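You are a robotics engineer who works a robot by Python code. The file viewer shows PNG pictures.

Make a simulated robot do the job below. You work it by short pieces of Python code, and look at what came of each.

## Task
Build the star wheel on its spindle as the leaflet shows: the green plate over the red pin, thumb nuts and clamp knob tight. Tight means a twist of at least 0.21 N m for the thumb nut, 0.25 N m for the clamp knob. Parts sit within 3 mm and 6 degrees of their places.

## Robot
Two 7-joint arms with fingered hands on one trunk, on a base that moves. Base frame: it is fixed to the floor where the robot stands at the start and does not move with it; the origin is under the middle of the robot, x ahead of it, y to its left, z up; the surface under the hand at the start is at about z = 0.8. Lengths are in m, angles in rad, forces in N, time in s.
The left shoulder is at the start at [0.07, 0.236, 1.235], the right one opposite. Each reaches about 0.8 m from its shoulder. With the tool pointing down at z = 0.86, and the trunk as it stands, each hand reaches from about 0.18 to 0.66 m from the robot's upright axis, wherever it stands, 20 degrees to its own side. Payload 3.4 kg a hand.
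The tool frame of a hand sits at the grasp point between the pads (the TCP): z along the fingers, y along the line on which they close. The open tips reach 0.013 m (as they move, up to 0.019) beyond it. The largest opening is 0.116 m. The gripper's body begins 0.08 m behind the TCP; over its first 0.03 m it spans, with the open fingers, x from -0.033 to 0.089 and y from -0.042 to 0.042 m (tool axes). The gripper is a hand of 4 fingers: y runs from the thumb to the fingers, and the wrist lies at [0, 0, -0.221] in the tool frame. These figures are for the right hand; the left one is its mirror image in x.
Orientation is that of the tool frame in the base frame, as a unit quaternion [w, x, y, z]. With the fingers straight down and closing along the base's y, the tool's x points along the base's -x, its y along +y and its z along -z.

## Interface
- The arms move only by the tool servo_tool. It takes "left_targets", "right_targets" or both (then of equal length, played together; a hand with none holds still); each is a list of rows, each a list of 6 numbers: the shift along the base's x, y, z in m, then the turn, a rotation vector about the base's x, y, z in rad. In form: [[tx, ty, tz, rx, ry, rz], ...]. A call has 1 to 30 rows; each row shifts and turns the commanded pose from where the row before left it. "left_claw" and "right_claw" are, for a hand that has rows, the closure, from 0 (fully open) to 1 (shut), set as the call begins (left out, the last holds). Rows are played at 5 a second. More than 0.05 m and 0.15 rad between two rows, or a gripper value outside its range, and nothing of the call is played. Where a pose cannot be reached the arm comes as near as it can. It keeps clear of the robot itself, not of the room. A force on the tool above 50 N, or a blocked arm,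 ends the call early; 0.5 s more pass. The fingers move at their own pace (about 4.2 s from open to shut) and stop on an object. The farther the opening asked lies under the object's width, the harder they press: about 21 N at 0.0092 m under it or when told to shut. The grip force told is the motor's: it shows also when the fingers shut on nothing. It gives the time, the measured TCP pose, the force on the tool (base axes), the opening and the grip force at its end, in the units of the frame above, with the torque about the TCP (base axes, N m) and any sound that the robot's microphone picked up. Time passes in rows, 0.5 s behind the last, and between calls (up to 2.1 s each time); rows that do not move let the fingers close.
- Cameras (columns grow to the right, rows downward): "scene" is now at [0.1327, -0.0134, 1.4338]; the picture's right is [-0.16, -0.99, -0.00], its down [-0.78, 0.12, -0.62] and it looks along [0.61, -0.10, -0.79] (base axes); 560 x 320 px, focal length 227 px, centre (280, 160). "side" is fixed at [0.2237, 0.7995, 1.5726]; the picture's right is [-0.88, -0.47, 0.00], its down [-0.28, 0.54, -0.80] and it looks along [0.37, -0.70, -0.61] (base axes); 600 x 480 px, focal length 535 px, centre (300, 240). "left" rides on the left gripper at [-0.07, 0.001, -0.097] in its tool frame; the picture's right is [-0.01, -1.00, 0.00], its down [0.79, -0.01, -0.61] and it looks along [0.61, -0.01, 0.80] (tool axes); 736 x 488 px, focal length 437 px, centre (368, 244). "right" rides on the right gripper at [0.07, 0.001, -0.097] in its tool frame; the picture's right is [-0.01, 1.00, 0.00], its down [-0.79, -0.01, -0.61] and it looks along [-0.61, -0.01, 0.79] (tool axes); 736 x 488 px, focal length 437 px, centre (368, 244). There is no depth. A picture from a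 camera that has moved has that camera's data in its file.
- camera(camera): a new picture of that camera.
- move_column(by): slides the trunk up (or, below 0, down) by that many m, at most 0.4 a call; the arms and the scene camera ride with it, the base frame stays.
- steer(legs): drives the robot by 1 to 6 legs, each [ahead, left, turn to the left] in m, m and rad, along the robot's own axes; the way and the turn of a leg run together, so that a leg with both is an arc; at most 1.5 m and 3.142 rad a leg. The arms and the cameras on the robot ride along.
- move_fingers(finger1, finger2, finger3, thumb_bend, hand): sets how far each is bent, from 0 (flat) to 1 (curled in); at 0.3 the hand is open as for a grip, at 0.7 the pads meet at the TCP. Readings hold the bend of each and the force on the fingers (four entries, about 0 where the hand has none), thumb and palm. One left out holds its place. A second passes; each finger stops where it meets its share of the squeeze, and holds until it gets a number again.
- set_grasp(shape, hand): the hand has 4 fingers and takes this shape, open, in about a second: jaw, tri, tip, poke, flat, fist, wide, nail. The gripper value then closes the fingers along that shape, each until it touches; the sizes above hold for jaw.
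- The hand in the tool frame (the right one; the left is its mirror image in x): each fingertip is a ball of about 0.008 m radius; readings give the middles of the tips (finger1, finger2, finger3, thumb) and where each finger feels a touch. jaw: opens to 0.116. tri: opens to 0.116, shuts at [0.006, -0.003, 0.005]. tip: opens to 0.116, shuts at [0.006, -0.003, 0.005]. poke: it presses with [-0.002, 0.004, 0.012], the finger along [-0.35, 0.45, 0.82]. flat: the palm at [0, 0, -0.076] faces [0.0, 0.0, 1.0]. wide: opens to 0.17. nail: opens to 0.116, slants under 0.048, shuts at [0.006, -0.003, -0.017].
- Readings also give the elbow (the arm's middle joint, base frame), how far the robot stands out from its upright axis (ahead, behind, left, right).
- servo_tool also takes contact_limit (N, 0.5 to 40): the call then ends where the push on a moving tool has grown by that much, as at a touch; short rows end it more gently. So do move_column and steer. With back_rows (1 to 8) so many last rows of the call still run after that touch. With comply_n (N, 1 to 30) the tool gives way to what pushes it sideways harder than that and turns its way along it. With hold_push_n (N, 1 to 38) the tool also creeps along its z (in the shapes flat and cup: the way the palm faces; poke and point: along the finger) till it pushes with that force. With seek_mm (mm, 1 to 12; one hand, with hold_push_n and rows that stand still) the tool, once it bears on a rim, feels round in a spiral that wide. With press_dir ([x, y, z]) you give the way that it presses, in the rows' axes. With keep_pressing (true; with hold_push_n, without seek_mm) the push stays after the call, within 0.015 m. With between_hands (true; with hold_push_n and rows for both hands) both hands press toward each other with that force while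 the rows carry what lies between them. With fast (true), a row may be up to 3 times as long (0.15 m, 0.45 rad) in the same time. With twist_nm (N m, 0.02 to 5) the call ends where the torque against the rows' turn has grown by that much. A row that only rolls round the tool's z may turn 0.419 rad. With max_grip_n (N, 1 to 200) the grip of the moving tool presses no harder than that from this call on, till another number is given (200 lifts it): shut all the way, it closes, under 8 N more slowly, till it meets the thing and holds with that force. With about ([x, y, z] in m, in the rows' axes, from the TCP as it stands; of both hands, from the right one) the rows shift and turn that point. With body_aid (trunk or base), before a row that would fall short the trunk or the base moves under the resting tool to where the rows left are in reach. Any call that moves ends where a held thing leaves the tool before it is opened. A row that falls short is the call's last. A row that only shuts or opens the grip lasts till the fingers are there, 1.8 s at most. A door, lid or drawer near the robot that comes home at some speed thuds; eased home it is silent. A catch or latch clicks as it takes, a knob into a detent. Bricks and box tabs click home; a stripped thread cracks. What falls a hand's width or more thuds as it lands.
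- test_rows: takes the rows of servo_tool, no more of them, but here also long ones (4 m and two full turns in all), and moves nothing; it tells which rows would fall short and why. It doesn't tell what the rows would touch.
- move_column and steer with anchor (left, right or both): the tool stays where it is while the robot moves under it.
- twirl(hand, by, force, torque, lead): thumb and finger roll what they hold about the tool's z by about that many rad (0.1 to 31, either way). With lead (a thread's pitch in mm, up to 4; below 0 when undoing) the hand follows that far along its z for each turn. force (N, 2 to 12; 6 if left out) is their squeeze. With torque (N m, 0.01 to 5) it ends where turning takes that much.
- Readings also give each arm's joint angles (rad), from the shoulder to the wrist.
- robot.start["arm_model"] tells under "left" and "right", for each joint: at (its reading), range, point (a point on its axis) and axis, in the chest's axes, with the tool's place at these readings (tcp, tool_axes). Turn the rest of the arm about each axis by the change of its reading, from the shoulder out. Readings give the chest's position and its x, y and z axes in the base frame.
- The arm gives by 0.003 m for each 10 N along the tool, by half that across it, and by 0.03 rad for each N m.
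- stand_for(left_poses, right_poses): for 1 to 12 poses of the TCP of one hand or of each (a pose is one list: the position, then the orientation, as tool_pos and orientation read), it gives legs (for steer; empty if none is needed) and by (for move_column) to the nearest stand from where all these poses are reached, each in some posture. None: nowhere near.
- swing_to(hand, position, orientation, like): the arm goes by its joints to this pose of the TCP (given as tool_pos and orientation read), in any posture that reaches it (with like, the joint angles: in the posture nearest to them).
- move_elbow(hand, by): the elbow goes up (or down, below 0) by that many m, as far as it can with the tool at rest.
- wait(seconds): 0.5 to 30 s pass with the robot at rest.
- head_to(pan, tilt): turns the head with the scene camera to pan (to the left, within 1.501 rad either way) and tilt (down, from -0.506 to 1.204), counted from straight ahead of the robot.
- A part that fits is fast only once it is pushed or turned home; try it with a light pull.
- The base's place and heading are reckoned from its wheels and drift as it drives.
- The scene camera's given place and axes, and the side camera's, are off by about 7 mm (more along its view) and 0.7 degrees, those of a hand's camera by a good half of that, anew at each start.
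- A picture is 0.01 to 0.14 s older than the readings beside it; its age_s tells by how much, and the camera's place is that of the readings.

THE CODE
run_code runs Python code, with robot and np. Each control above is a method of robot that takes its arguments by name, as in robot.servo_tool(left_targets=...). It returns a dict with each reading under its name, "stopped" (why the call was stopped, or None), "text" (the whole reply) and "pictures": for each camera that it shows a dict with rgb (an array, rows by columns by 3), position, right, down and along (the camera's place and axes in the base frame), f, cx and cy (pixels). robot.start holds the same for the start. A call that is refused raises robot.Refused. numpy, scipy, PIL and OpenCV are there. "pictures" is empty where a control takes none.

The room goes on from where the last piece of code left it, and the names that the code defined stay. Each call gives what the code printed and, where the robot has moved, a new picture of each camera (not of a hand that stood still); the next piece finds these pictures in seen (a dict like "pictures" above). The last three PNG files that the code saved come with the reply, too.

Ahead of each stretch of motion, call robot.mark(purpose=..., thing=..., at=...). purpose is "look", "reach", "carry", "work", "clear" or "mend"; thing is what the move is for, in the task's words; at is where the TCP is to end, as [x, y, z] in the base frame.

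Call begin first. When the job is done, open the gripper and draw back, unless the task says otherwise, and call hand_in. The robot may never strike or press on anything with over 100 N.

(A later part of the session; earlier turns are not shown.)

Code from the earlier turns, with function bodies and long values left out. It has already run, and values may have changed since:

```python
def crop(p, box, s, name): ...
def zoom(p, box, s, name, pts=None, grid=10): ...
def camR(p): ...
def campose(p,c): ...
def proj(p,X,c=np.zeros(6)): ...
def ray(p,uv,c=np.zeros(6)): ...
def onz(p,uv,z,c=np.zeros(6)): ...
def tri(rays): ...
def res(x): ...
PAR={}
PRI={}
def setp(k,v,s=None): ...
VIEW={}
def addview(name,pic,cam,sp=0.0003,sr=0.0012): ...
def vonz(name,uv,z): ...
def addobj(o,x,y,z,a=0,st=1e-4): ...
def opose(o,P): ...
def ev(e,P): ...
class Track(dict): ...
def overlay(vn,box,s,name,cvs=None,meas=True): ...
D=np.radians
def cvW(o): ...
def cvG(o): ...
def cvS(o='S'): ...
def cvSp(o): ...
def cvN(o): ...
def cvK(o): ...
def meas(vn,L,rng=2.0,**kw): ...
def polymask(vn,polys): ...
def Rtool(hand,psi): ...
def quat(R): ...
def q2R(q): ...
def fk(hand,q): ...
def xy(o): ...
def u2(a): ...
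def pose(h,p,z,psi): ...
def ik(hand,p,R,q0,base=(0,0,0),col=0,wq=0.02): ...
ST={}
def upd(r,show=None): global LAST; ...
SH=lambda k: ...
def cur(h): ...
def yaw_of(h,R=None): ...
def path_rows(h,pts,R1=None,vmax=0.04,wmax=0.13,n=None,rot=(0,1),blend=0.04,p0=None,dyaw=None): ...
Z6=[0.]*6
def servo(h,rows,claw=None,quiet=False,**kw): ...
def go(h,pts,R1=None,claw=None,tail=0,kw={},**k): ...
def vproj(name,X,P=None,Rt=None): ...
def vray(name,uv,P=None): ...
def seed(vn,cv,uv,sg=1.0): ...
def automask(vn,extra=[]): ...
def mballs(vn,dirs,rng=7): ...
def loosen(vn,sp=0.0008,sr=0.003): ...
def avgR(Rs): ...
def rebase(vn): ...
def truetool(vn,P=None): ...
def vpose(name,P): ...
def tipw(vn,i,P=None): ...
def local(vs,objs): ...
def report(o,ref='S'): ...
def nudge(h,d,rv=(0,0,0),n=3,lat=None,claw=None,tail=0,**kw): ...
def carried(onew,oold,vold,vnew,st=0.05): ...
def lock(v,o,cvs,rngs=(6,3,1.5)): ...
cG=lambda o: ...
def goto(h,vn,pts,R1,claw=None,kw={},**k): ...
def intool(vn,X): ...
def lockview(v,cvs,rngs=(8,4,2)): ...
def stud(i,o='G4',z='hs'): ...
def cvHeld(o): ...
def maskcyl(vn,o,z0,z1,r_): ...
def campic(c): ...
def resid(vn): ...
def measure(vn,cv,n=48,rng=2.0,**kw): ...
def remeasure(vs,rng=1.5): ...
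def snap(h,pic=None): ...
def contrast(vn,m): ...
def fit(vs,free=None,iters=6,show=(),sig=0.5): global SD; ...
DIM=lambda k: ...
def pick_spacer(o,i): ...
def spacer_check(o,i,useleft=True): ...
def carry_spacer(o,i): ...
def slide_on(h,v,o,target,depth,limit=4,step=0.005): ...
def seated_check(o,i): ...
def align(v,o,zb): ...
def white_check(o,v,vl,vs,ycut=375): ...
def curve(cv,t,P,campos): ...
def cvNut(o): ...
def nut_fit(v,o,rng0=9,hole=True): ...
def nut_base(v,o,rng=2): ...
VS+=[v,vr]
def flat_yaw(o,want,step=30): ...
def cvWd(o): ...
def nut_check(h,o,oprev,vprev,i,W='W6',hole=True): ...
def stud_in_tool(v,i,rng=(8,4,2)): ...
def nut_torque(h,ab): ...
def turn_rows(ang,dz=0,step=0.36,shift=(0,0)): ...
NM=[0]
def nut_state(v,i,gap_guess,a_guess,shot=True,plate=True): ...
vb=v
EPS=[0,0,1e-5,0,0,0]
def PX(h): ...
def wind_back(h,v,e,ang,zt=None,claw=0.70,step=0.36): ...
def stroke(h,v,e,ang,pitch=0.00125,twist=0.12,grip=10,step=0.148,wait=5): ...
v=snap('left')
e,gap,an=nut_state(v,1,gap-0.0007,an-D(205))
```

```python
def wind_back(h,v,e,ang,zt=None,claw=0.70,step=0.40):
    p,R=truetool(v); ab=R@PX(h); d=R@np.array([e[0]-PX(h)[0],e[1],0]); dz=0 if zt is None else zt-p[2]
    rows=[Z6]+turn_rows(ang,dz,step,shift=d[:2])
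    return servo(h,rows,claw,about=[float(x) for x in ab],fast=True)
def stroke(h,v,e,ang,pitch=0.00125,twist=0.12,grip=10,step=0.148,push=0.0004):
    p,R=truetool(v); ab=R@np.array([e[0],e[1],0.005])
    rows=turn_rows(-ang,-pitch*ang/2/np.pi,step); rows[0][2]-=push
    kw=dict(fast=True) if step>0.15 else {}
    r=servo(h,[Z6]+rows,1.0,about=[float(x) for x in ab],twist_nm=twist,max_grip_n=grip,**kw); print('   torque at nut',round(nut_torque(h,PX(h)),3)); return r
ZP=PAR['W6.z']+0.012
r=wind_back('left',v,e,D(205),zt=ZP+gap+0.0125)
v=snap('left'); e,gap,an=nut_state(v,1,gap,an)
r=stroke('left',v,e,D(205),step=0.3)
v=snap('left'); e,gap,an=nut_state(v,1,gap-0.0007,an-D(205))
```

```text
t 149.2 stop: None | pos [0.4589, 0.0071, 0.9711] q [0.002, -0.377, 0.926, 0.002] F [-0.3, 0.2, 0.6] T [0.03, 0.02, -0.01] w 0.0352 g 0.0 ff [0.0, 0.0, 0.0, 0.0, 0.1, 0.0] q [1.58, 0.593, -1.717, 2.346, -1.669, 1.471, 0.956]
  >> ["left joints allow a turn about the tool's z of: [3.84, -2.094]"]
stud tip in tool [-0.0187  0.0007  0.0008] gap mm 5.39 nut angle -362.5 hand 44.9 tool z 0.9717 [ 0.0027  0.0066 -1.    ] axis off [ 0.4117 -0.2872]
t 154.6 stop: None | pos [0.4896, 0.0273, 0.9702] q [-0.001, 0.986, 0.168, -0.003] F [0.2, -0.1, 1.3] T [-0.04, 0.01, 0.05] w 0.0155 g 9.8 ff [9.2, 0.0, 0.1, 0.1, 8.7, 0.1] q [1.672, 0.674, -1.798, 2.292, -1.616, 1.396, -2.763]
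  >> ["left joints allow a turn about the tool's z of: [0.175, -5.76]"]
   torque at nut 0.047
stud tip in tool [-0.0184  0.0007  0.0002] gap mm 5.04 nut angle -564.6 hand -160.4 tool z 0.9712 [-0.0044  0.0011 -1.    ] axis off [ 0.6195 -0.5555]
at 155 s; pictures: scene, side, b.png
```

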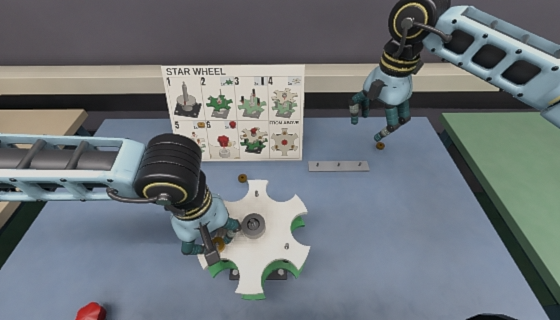

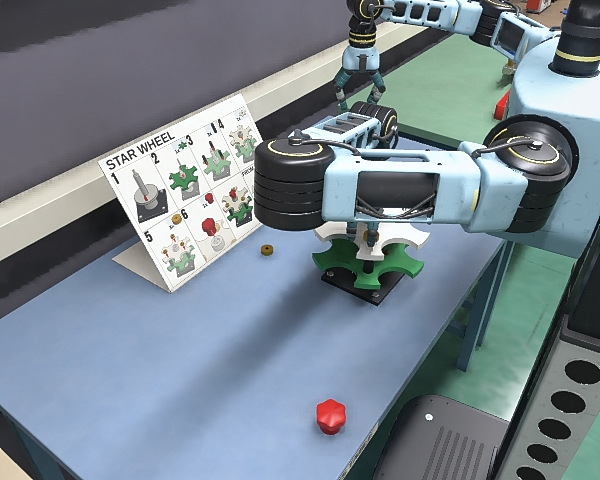

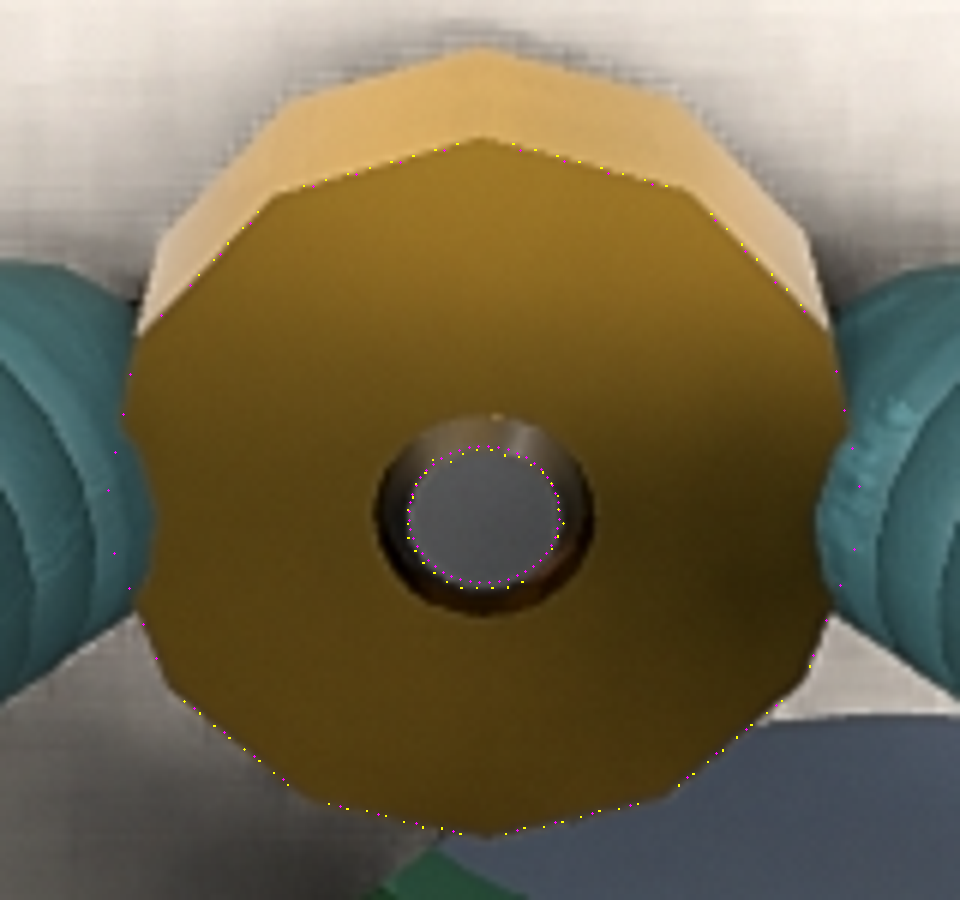

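```python
def run_down(h,i,v,e,gap,an,n,ang,stopgap=0.0011):
    for k in range(n):
        r=wind_back(h,v,e,ang,zt=max(ZP+gap+0.0125,ZP+0.0148))
        v=snap(h); e,gap,an=nut_state(v,i,gap,an)
        if r['stopped'] or np.linalg.norm((e-PX(h))[:2])>0.0025 or gap<stopgap: return v,e,gap,an,'open'
        r=stroke(h,v,e,ang,step=0.3,push=0.0002)
        v=snap(h); e,gap,an=nut_state(v,i,gap-0.00125*ang/2/np.pi,an-ang)
        if r['stopped'] or np.linalg.norm((e-PX(h))[:2])>0.003: return v,e,gap,an,'stopped'
    return v,e,gap,an,'done'
v,e,gap,an,why=run_down('left',1,v,e,gap-0.0002,an,4,D(205)); print(why)
```

```text
t 158.0 stop: None | pos [0.4598, 0.0077, 0.9711] q [0.002, -0.377, 0.926, 0.003] F [-0.9, 0.0, 0.0] T [-0.01, -0.01, 0.0] w 0.0358 g 0.1 ff [0.0, 0.0, 0.1, 0.1, 0.1, 0.0] q [1.588, 0.59, -1.719, 2.346, -1.662, 1.47, 0.96]
  >> ["left joints allow a turn about the tool's z of: [3.84, -2.094]"]
stud tip in tool [-0.0195  0.0007  0.0002] gap mm 4.66 nut angle -564.2 hand 44.9 tool z 0.9711 [ 0.0021  0.0071 -1.    ] axis off [ 0.4741 -0.32  ]
t 162.8 stop: None | pos [0.4916, 0.0273, 0.9696] q [0.001, 0.986, 0.164, -0.004] F [-1.0, -2.3, 0.3] T [0.01, 0.02, 0.07] w 0.0159 g 9.9 ff [10.1, 0.1, 0.0, 0.1, 8.6, 0.0] q [1.67, 0.679, -1.799, 2.286, -1.618, 1.391, -2.78]
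  >> ["left joints allow a turn about the tool's z of: [0.175, -5.76]"]
   torque at nut 0.035
stud tip in tool [-0.0198  0.0007 -0.0001] gap mm 4.61 nut angle -769.9 hand -160.8 tool z 0.9708 [-0.0062 -0.0023 -1.    ] axis off [ 0.5245 -0.677 ]
t 166.1 stop: None | pos [0.4585, 0.0097, 0.9685] q [0.0, -0.377, 0.926, 0.003] F [0.0, 0.0, 0.4] T [-0.03, -0.02, 0.04] w 0.0326 g 0.1 ff [0.0, 0.1, 0.0, 0.1, 0.0, 0.0] q [1.587, 0.599, -1.728, 2.351, -1.667, 1.463, 0.956]
  >> ["left joints allow a turn about the tool's z of: [3.84, -2.094]"]
stud tip in tool [-0.019  -0.0015 -0.0014] gap mm 3.9 nut angle -769.8 hand 44.9 tool z 0.9696 [-0.0017  0.0059 -1.    ] axis off [ 0.417  -0.2988]
t 171.1 stop: None | pos [0.4917, 0.025, 0.9686] q [-0.001, 0.986, 0.168, -0.002] F [-0.4, -1.7, 0.4] T [0.0, -0.05, 0.05] w 0.0171 g 10.0 ff [9.7, 0.0, 0.0, 0.1, 8.1, 0.0] q [1.656, 0.668, -1.794, 2.285, -1.63, 1.398, -2.765]
  >> ["left joints allow a turn about the tool's z of: [0.175, -5.76]"]
   torque at nut 0.022
stud tip in tool [-0.0189 -0.0013 -0.0017] gap mm 3.37 nut angle -971.4 hand -160.5 tool z 0.9693 [-0.0021  0.0012 -1.    ] axis off [ 0.6858 -0.4994]
t 174.4 stop: None | pos [0.4614, 0.008, 0.9689] q [0.002, -0.379, 0.925, 0.002] F [-0.2, -0.5, -1.1] T [0.02, -0.03, -0.02] w 0.0357 g 0.0 ff [0.0, 0.1, 0.1, 0.1, 0.0, 0.0] q [1.583, 0.6, -1.714, 2.346, -1.66, 1.47, 0.953]
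  >> ["left joints allow a turn about the tool's z of: [3.84, -2.094]"]
stud tip in tool [-0.0175  0.0005 -0.0016] gap mm 3.24 nut angle -971.2 hand 45.2 tool z 0.9694 [ 0.0006  0.0044 -1.    ] axis off [ 0.3969 -0.3152]
t 179.6 stop: None | pos [0.4887, 0.0268, 0.9696] q [-0.001, 0.985, 0.17, -0.004] F [0.3, -1.9, 0.1] T [-0.02, -0.01, 0.04] w 0.0168 g 9.9 ff [8.8, 0.0, 0.1, 0.0, 7.9, 0.0] q [1.655, 0.672, -1.794, 2.293, -1.63, 1.4, -2.758]
  >> ["left joints allow a turn about the tool's z of: [0.175, -5.76]"]
   torque at nut 0.004
stud tip in tool [-0.0177  0.0004 -0.0025] gap mm 2.35 nut angle -1176.9 hand -160.3 tool z 0.9684 [-0.007   0.0002 -1.    ] axis off [ 0.5654 -0.0376]
t 182.9 stop: None | pos [0.4583, 0.0062, 0.9698] q [0.001, -0.377, 0.926, 0.004] F [0.3, -0.3, -0.4] T [-0.02, 0.0, 0.02] w 0.0352 g 0.1 ff [0.1, 0.0, 0.0, 0.1, 0.1, 0.0] q [1.573, 0.592, -1.71, 2.347, -1.667, 1.48, 0.963]
  >> ["left joints allow a turn about the tool's z of: [3.84, -2.094]"]
stud tip in tool [-0.0195 -0.0003 -0.0013] gap mm 2.49 nut angle -1176.9 hand 44.7 tool z 0.9697 [-0.0018  0.0087 -1.    ] axis off [ 0.3895 -0.2957]
t 187.7 stop: None | pos [0.4916, 0.0266, 0.968] q [-0.001, 0.986, 0.168, -0.004] F [-1.7, -1.5, 0.0] T [-0.06, 0.05, 0.02] w 0.0169 g 10.0 ff [9.3, 0.0, 0.0, 0.1, 8.7, 0.0] q [1.665, 0.67, -1.799, 2.281, -1.62, 1.395, -2.772]
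  >> ["left joints allow a turn about the tool's z of: [0.175, -5.76]"]
   torque at nut 0.004
stud tip in tool [-0.0195 -0.0005 -0.0016] gap mm 2.0 nut angle -1379.2 hand -160.5 tool z 0.9693 [-0.007   0.0016 -1.    ] axis off [ 0.7422 -0.4665]
done
at 188 s; pictures: scene, side, b.png
```

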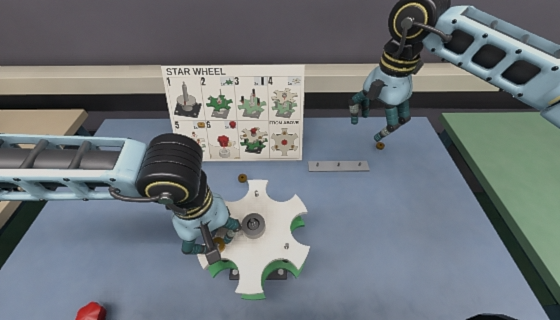

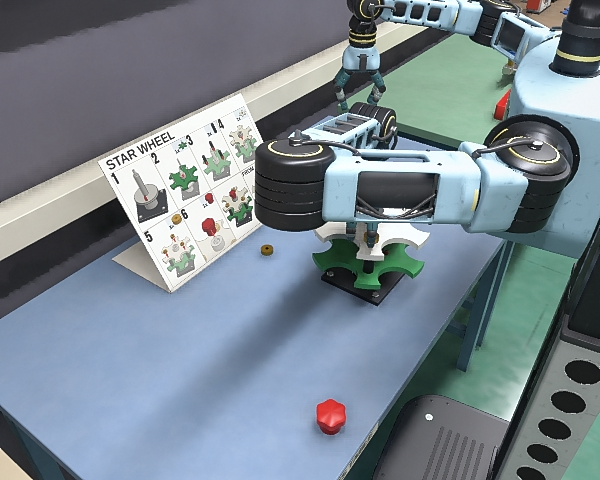

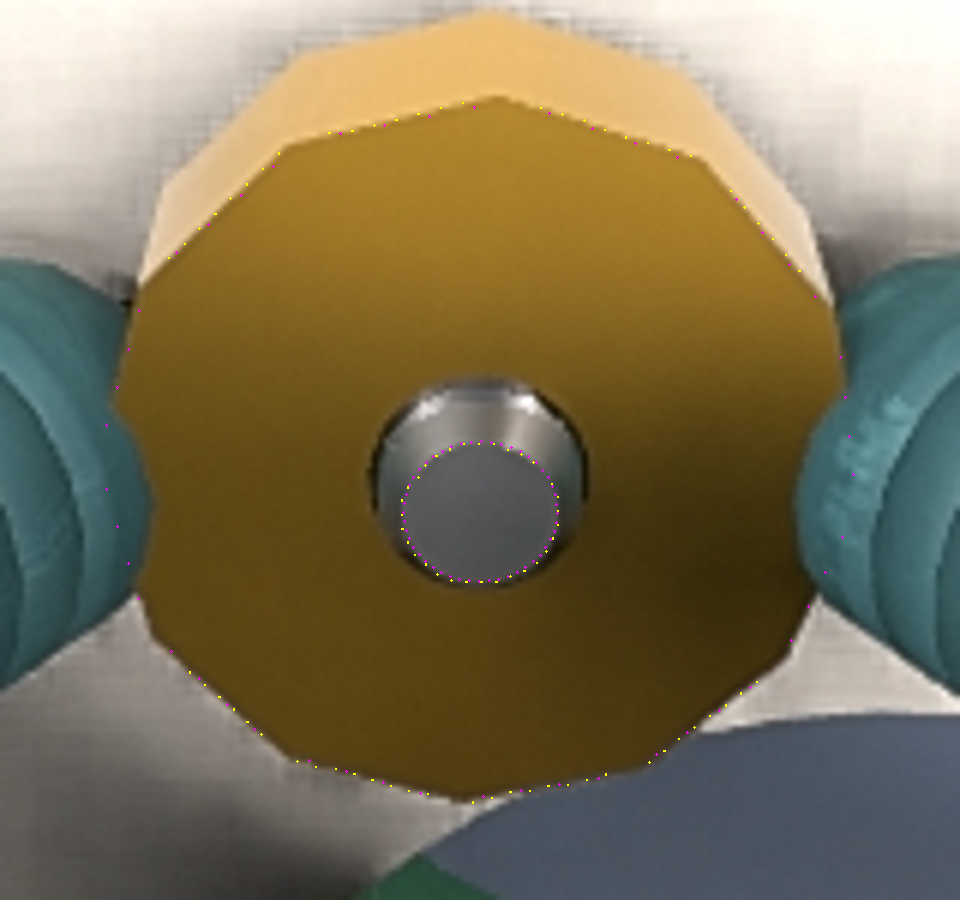

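```python
v,e,gap,an,why=run_down('left',1,v,e,0.0018,an,2,D(205),stopgap=0.0013); print(why)
```

```text
t 191.2 stop: None | pos [0.4586, 0.0078, 0.9676] q [0.002, -0.378, 0.926, 0.003] F [0.0, 0.1, 0.7] T [-0.01, 0.02, 0.02] w 0.0358 g 0.0 ff [0.0, 0.0, 0.6, 0.0, 0.0, 0.0] q [1.574, 0.59, -1.724, 2.349, -1.679, 1.468, 0.967]
  >> ["left joints allow a turn about the tool's z of: [3.84, -2.094]"]
stud tip in tool [-0.0202 -0.0004 -0.003 ] gap mm 1.79 nut angle -1377.0 hand 45.0 tool z 0.9679 [ 0.0032  0.007  -1.    ] axis off [ 0.4409 -0.3009]
t 195.9 stop: stopped in row 12 (left hand): the torque grew by the amount asked; the commanded pose is now the measured one | pos [0.4829, 0.0461, 0.9663] q [-0.001, 0.811, 0.585, -0.002] F [0.1, 5.1, 0.5] T [0.05, 0.0, 0.02] w 0.0176 g 9.9 ff [8.6, 0.0, 0.0, 0.0, 7.4, 0.0] q [1.651, 0.752, -1.805, 2.351, -1.653, 1.4, -1.866]
  >> ["left joints allow a turn about the tool's z of: [1.047, -4.887]", 'stopped in row 12 (left hand): the torque grew by the amount asked; the commanded pose is now the measured one']
   torque at nut 0.049
stud tip in tool [-0.0278 -0.0009 -0.0046] gap mm 1.23 nut angle -1582.1 hand -108.3 tool z 0.9664 [-0.004 -0.001 -1.   ] axis off [0.334  0.3342]
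stopped
at 196 s; pictures: scene, left, side, b.png
```

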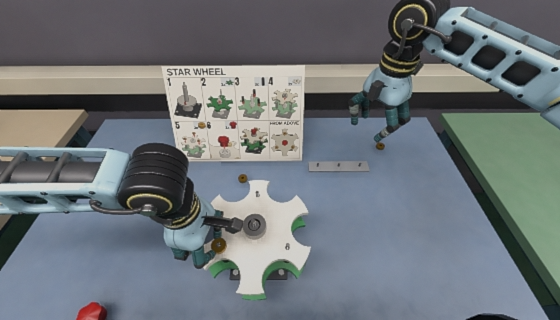

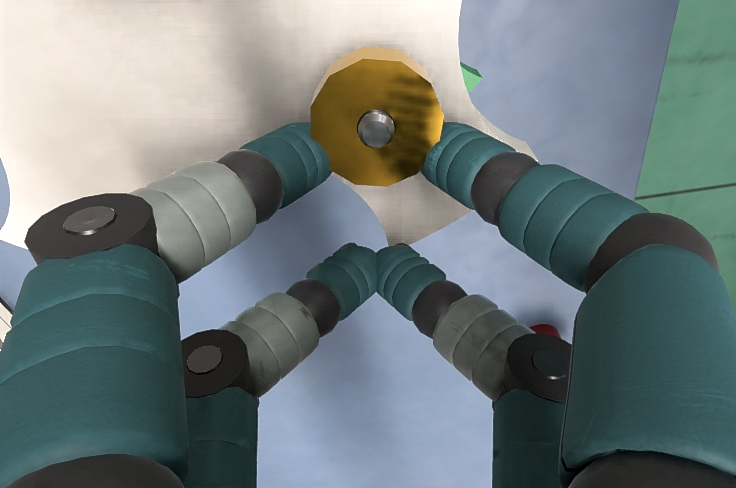

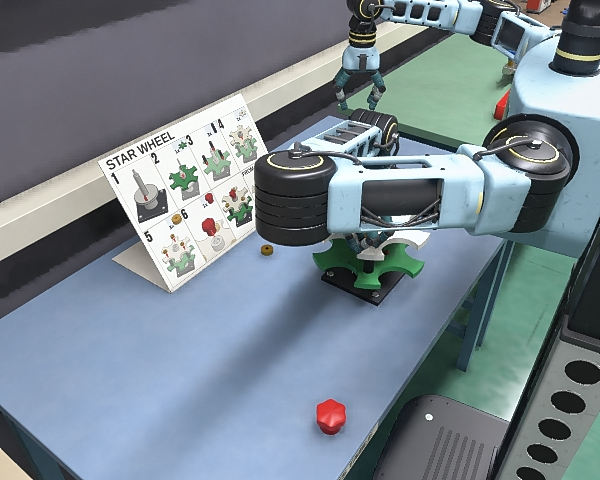

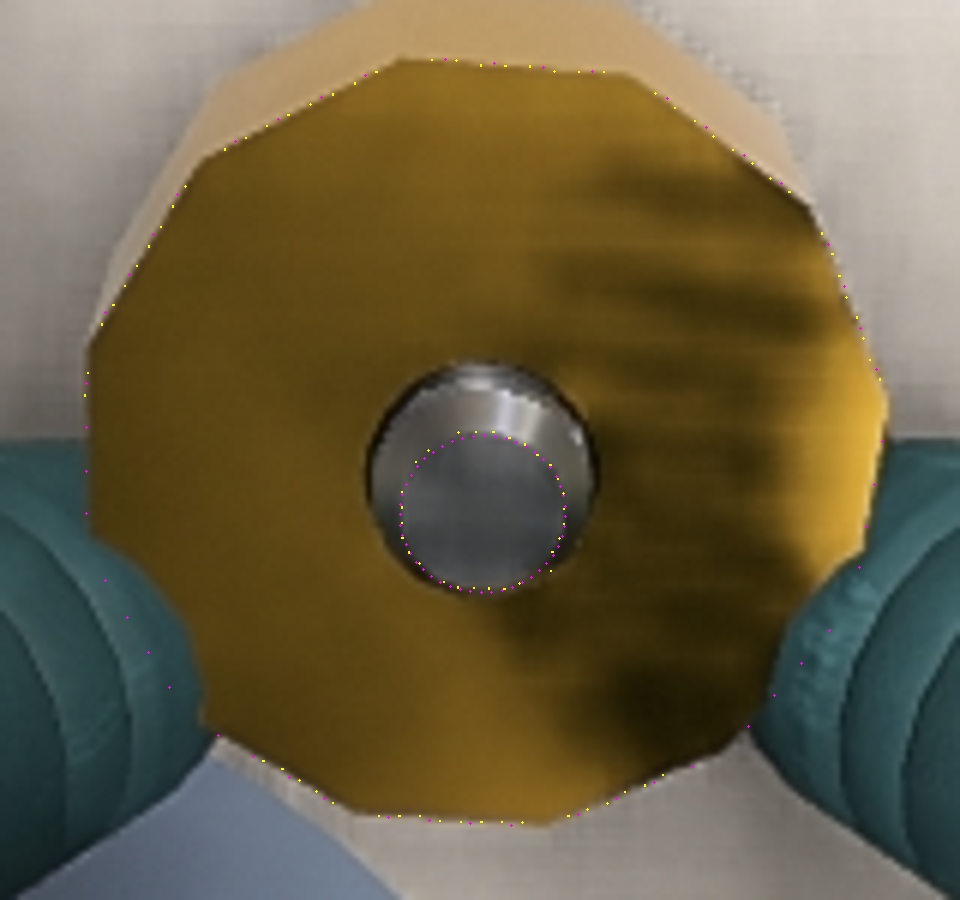

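```python
an=D(-1377-153+8)
p,R=truetool(v); ab=R@PX('left'); d=R@np.array([e[0]-PX('left')[0],e[1],0]); dz=ZP+0.0156-p[2]
rows=[Z6,[d[0]*0.6,d[1]*0.6,dz,0,0,0]]+turn_rows(D(153),0,0.36,shift=d[:2]*0.4)
r=servo('left',rows,0.70,about=[float(x) for x in ab],fast=True)
v=snap('left'); e,gap,an=nut_state(v,1,0.00125,an)
for k in range(4): campic('side'); print(ST['clock'],ST['left_ft_force'],ST['left_ft_torque'])
```

```text
t 200.1 stop: None | pos [0.4581, 0.0032, 0.9698] q [0.001, -0.382, 0.924, 0.004] F [-0.6, 0.2, -0.7] T [-0.03, 0.0, 0.0] w 0.0342 g 0.2 ff [0.0, 0.0, 0.0, 0.1, 0.0, 0.0] q [1.566, 0.578, -1.709, 2.34, -1.674, 1.478, 0.981]
  >> ["left joints allow a turn about the tool's z of: [3.84, -2.094]"]
stud tip in tool [-0.0222  0.0013  0.0003] gap mm 1.81 nut angle -1521.4 hand 45.7 tool z 0.9712 [ 0.0007  0.0077 -1.    ] axis off [ 0.7144 -0.3575]
200.1 [-0.6, 0.2, -0.7] [-0.03, 0.0, 0.0]
200.1 [-0.6, 0.2, -0.7] [-0.03, 0.0, 0.0]
200.1 [-0.6, 0.2, -0.7] [-0.03, 0.0, 0.0]
200.1 [-0.6, 0.2, -0.7] [-0.03, 0.0, 0.0]
at 200 s; pictures: scene, left, side, b.png
```

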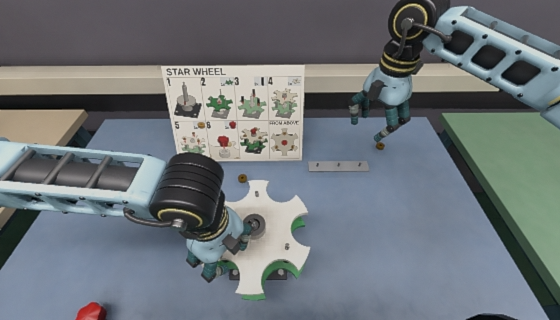

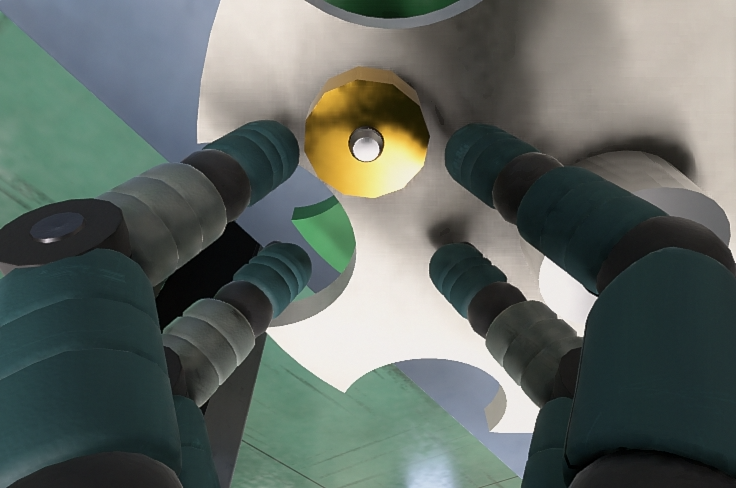

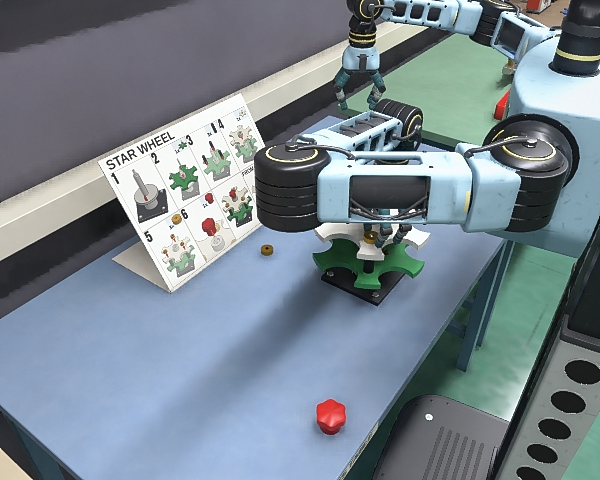

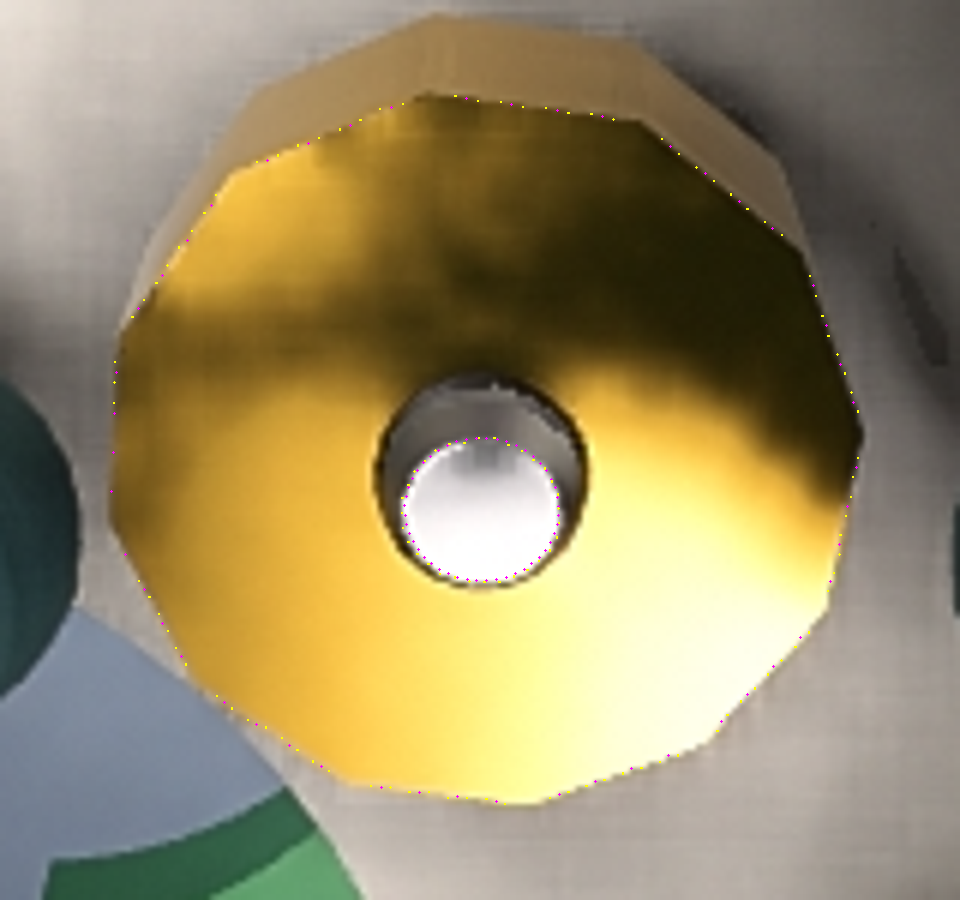

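```python
def slow_stroke(h,v,e,ang,zt,twist=0.15,grip=12,step=0.148,dz=0):
    p,R=truetool(v); ab=R@PX(h); d=R@np.array([e[0]-PX(h)[0],e[1],0])
    rows=[[d[0],d[1],zt-p[2],0,0,0]]+[Z6]*4+turn_rows(-ang,dz,step)
    r=servo(h,rows[:30],1.0,about=[float(x) for x in ab],twist_nm=twist,max_grip_n=grip); print('   torque at nut',round(nut_torque(h,PX(h)),3)); return r
y0=yaw_of('left')
r=slow_stroke('left',v,e,D(203),ZP+0.0150,dz=-0.0003)
dy=(yaw_of('left')-y0+0.3)%(-2*np.pi)-0.3 if (yaw_of('left')-y0+0.3)%(2*np.pi)>0.6 else yaw_of('left')-y0; print(np.degrees(dy))
v=snap('left'); e,gap,an=nut_state(v,1,0.001,an+dy)
```

```text
t 203.4 stop: stopped in row 14 (left hand): the torque grew by the amount asked; the commanded pose is now the measured one | pos [0.455, 0.0262, 0.9686] q [0.001, 0.143, 0.99, 0.0] F [-0.1, -0.7, 0.9] T [0.03, -0.01, 0.07] w 0.0172 g 11.9 ff [10.6, 0.0, 0.1, 0.0, 10.9, 0.0] q [1.6, 0.675, -1.758, 2.407, -1.688, 1.44, -0.124]
  >> ["left joints allow a turn about the tool's z of: [2.793, -3.142]", 'stopped in row 14 (left hand): the torque grew by the amount asked; the commanded pose is now the measured one']
   torque at nut 0.083
-61.35985439455142
stud tip in tool [-0.0194  0.0001 -0.0025] gap mm 1.19 nut angle -1574.8 hand -16.4 tool z 0.9685 [ 0.0036  0.0006 -1.    ] axis off [1.3376 0.3074]
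at 203 s; pictures: scene, left, side, b.png
```

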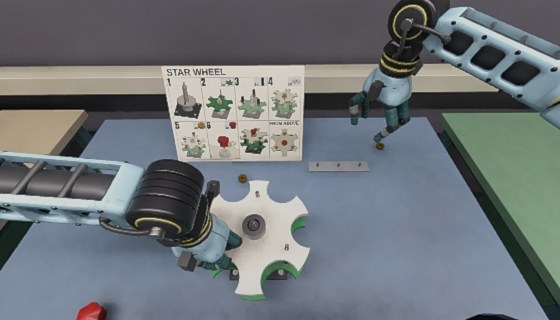

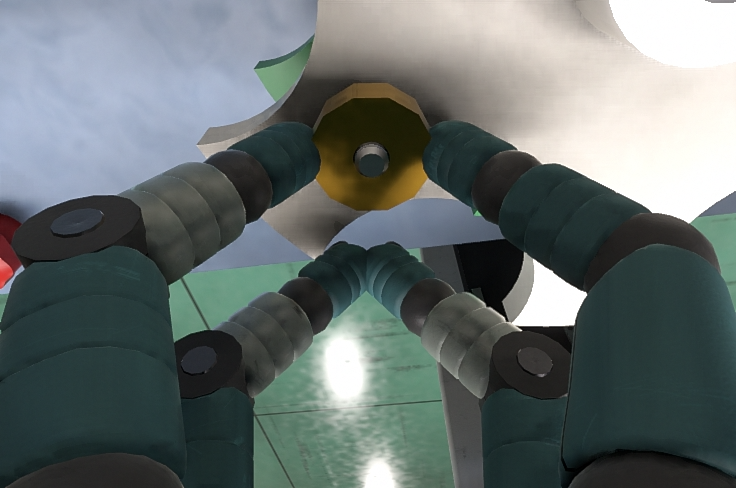

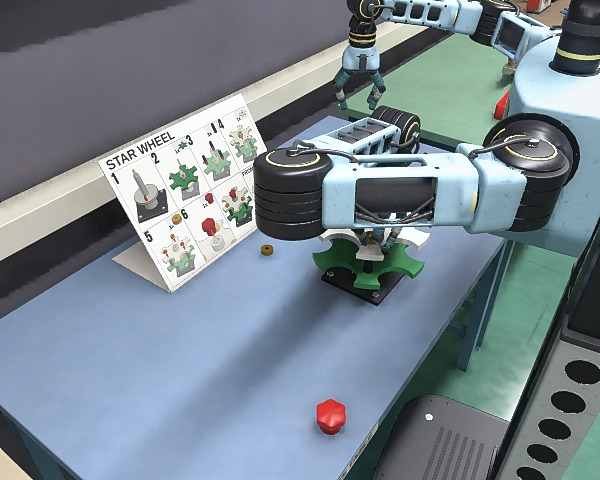

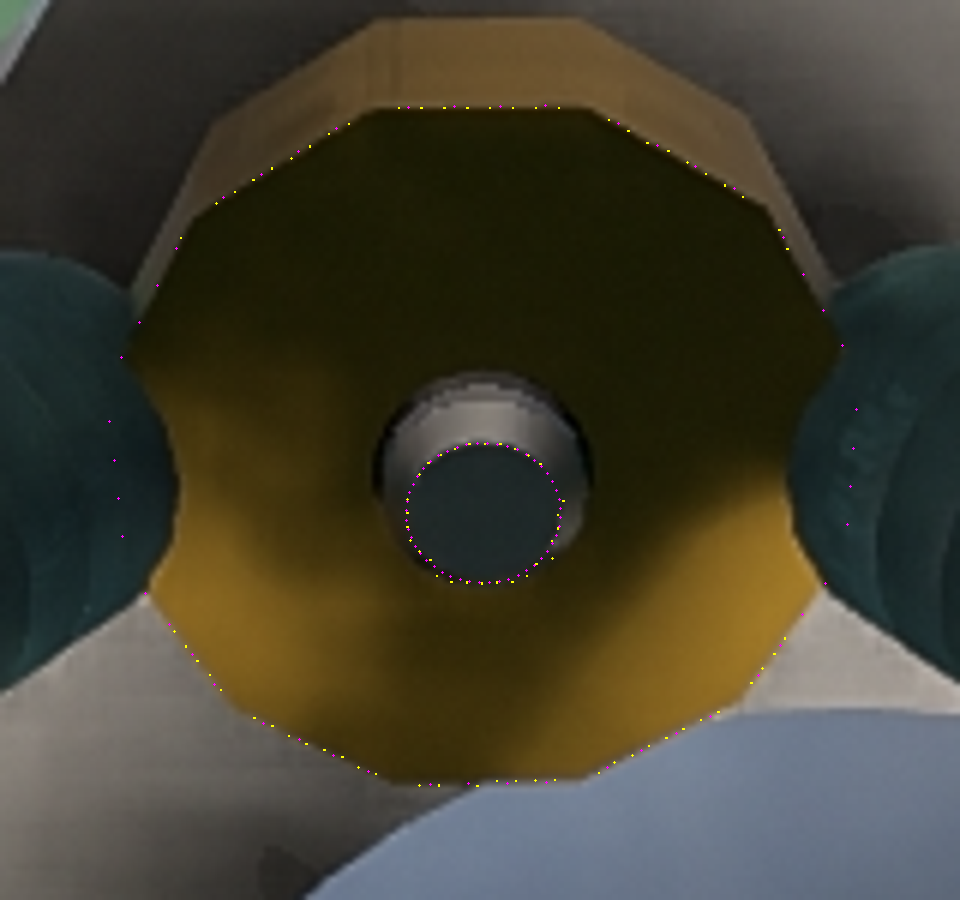

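```python
def tighten(h,v,e,ang,grip=20,twist=None,first=0,step=0.06):
    ab=truetool(v)[1]@np.array([e[0],e[1],0.005]); n=int(np.ceil(ang/step)); kw={} if twist is None else dict(twist_nm=twist)
    r=servo(h,[Z6]*first+[[0,0,-0.0002*ang/n,0,0,-ang/n]]*n,about=[float(x) for x in ab],max_grip_n=grip,**kw); tq=nut_torque(h,[e[0],e[1],0.005]); print('   torque at nut',round(tq,3)); return tq
tq=tighten('left',v,e,0.24,first=1,twist=0.3)
v=snap('left'); e,gap,an=nut_state(v,1,gap,an-D(7))
```

```text
t 205.3 stop: None | pos [0.4575, 0.0283, 0.9682] q [0.0, 0.256, 0.967, 0.0] F [-1.0, -1.0, 0.3] T [0.02, 0.05, 0.32] w 0.0174 g 20.0 ff [19.2, 0.0, 0.1, 0.0, 20.5, 0.0] q [1.604, 0.695, -1.761, 2.409, -1.682, 1.436, -0.374]
  >> ["left joints allow a turn about the tool's z of: [2.618, -3.316]"]
   torque at nut 0.346
stud tip in tool [-0.0189  0.0002 -0.0013] gap mm 1.69 nut angle -1584.9 hand -29.7 tool z 0.9697 [-0.0012  0.     -1.    ] axis off [ 1.0451 -0.2197]
at 205 s; pictures: scene, left, side, b.png
```

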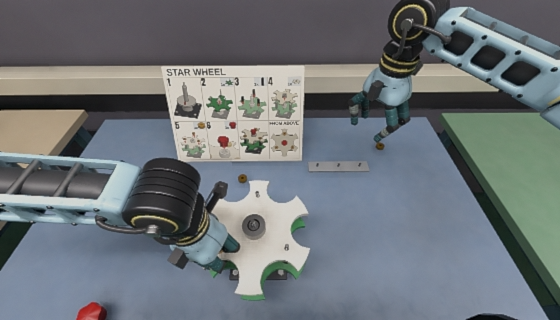

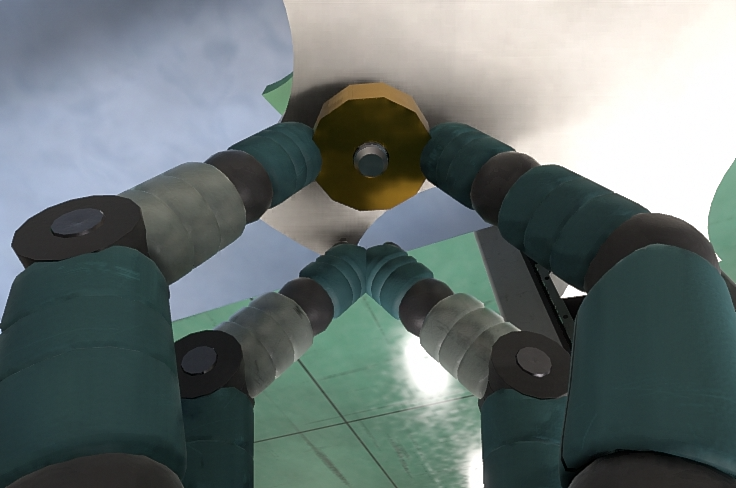

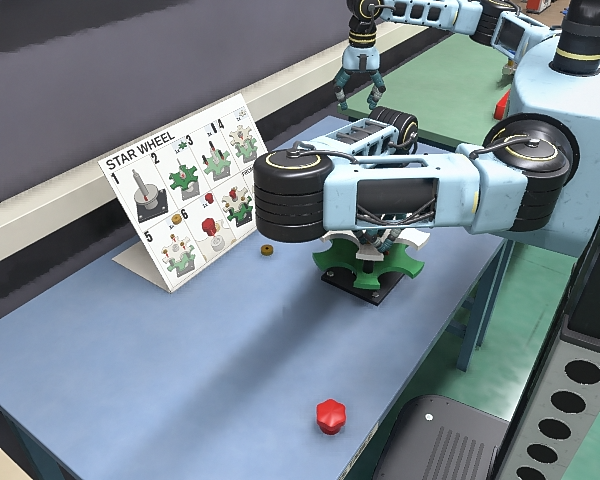

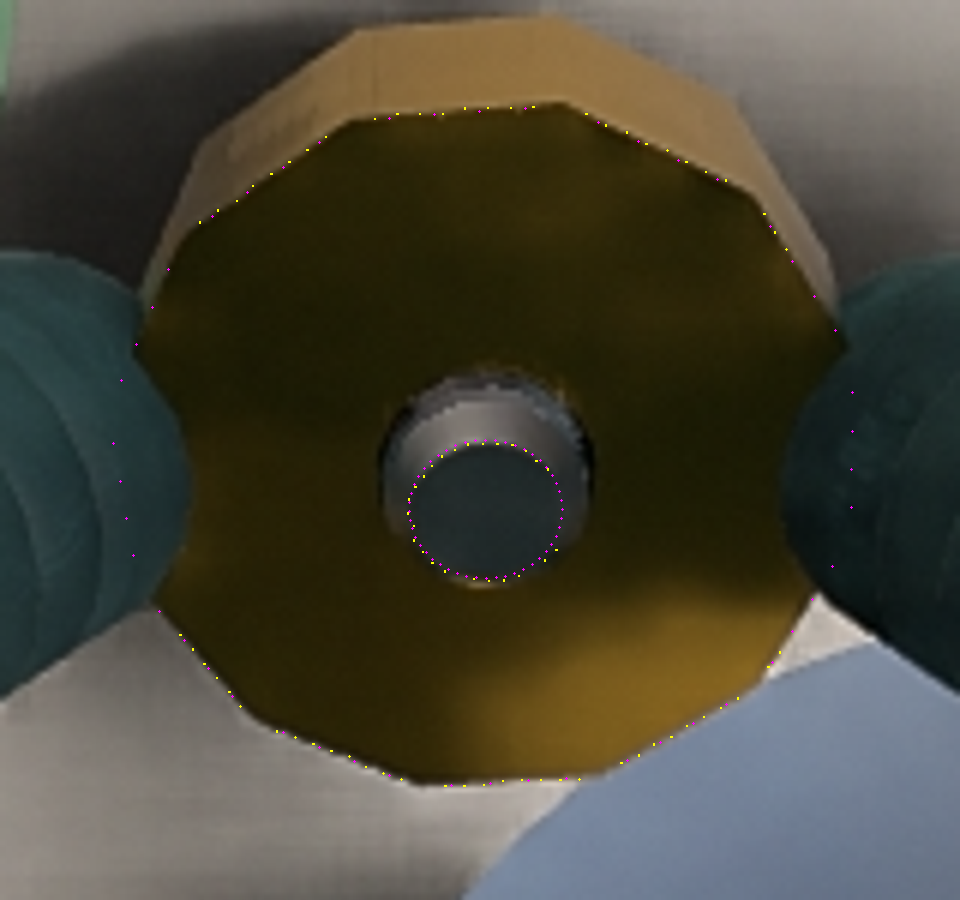

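```python
p,R=truetool(v); robot.mark(purpose='clear',thing='thumb nut',at=[p[0],p[1],1.02])
r=servo('left',[Z6],0.64)
psiN=D(-20); RN=Rtool('left',psiN); a=xy('N2')-0.019*u2(psiN)
robot.mark(purpose='reach',thing='thumb nut',at=[a[0],a[1],0.815])
r=goto('left',v,[[p[0],p[1],1.03],[*a,1.03],[*a,0.855]],RN,vmax=0.04,blend=[0.03,0.07],rot=(0.1,0.8))
v=snap('left'); nut_fit(v,'N2'); nut_base(v,'N2'); fit([v],local([],['N2'])); print(xy('N2'),np.degrees(PAR['N2.a']),truetool(v)[0]); overlay(v,(290,20,440,170),6,'a.png')
```

```text
t 206.6 stop: None | pos [0.4569, 0.0294, 0.969] q [0.001, 0.261, 0.965, -0.001] F [1.1, -0.1, 0.3] T [-0.01, 0.01, 0.0] w 0.041 g 0.0 ff [0.0, 0.1, 0.0, 0.1, 0.0, 0.1] q [1.606, 0.696, -1.761, 2.41, -1.681, 1.436, -0.382]
  >> ['left_mean force: [-0.42, -0.14, -0.45]', 'right_mean force: [-0.12, 0.19, -0.23]', "left joints allow a turn about the tool's z of: [2.618, -3.316]"]
t 210.1 stop: None | pos [0.7122, -0.0137, 0.8536] q [0.002, 0.178, 0.984, -0.002] F [0.4, 0.1, -0.3] T [0.0, 0.02, 0.02] w 0.041 g 0.1 ff [0.1, 0.1, 0.0, 0.0, 0.0, 0.0] q [1.361, 0.182, -1.766, 1.063, -1.644, 1.26, -1.018]
  >> ["left joints allow a turn about the tool's z of: [1.92, -4.014]"]
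[ 0.7297 -0.0203] 3.4836182188276945 [ 0.7126 -0.0136  0.8538]
at 210 s; pictures: scene, left, side, a.png
```

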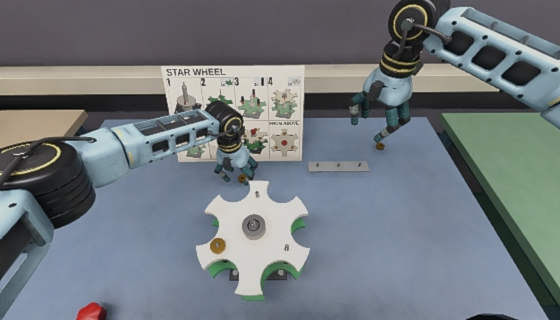

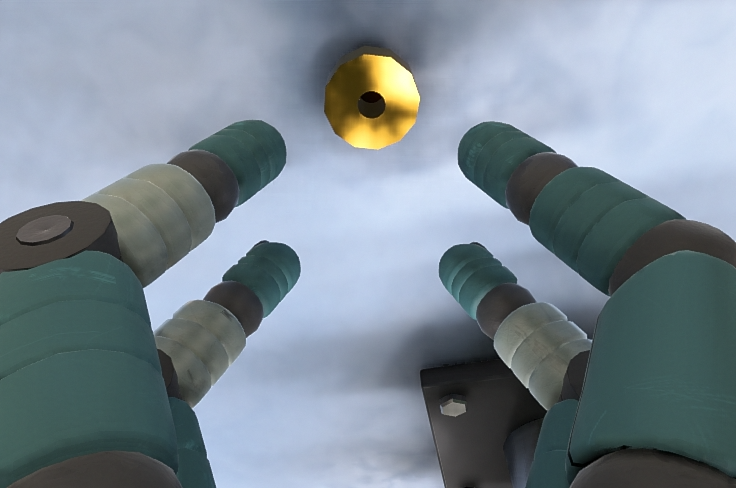

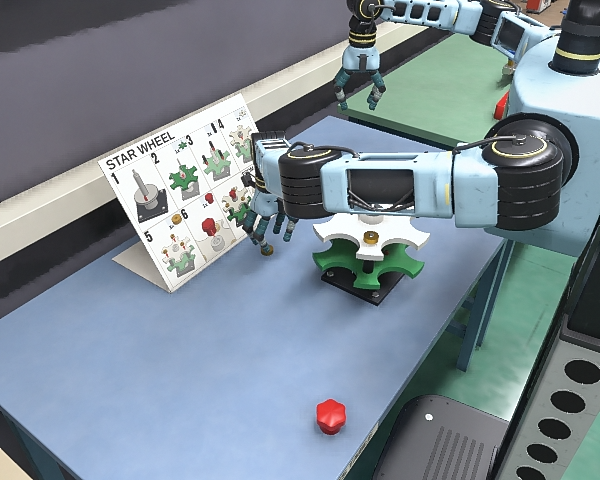

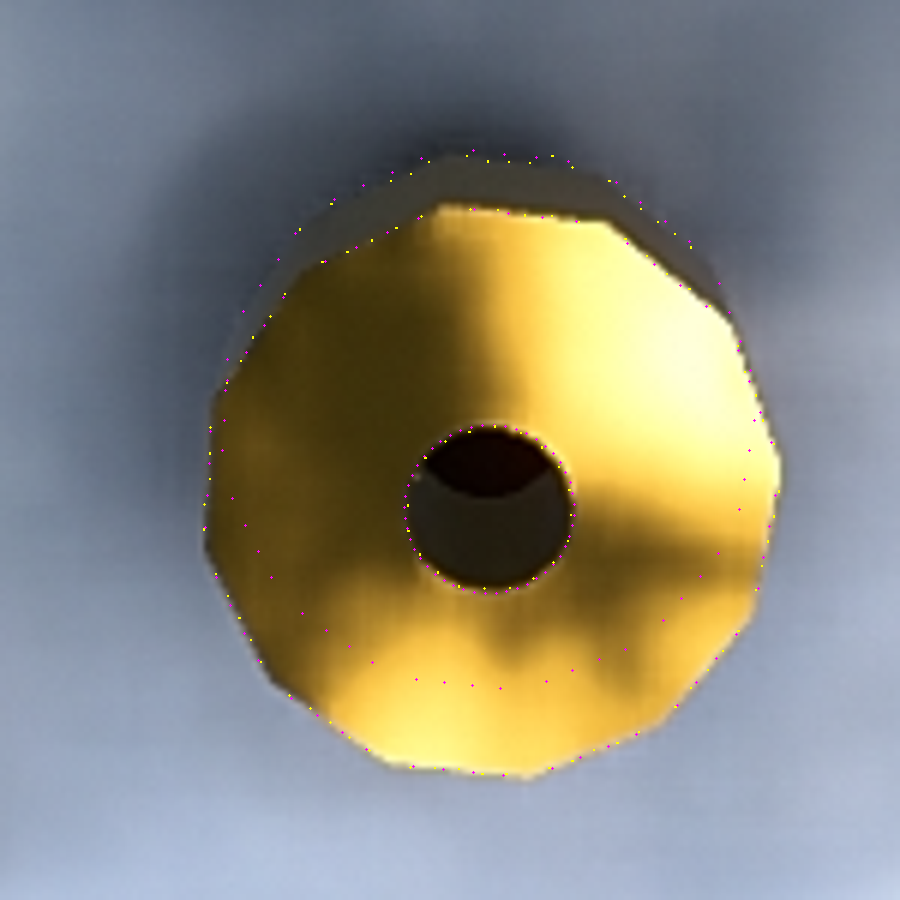

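```python
measure(v,('sq','S','bh','bw','ba'),96,2,trange=lambda t:t<0.5); VS.append(v); vN2=v
setp('nh',0.0115,0.001); setp('nf',0.0145,0.0003)
measure(v,('back','N2',0,0,0,'ni'),16,3,trange=lambda t:abs(t-.5)<.35)
fit(VS,iters=4); 
for vn in VS:
    for cv,m in list(VIEW[vn]['meas'].items()):
        if cv[0]=='poly' and cv[2]==0: 
            keep=VIEW[vn]['mask']; VIEW[vn]['mask']=m['mask']; measure(vn,cv,rng=2.5,**m['kw']); VIEW[vn]['mask']=keep
fit(VS,iters=4,show=lambda k:k in('nh','nf','ni','nr','tz','hs','th','W6.z','G4.z','N1b.rx','N1b.ry'))
vd=snap('side'); addobj('T1',*stud(1)[:2],ZP,an); 
overlay(vd,(355,222,388,252),28,'a.png',cvs=[('poly','T1',0),('poly','T1','nh'),('star','W6','th')])
vw=[x for x in VS if any(c[1]=='W5' for c in VIEW[x]['meas'])][0]
overlay(vw,(600,45,710,130),10,'b.png',cvs=list(VIEW[vw]['meas'])+[c for c,_ in cvW('W5')[3:]])
```

```text
edges 9213 median px 0.171
G4.z=0.8703(0.2)  N1b.rx=-0.0304(6.2)  N1b.ry=0.0070(4.6)  W6.z=0.9424(0.2)  hs=0.1007(0.1)  nf=0.0147(0.0)  nh=0.0113(0.1)  ni=0.0044(0.0)  nr=0.0145(0.0)  th=0.0119(0.0)  tz=0.8017(0.2)
at 210 s; pictures: a.png, b.png
```

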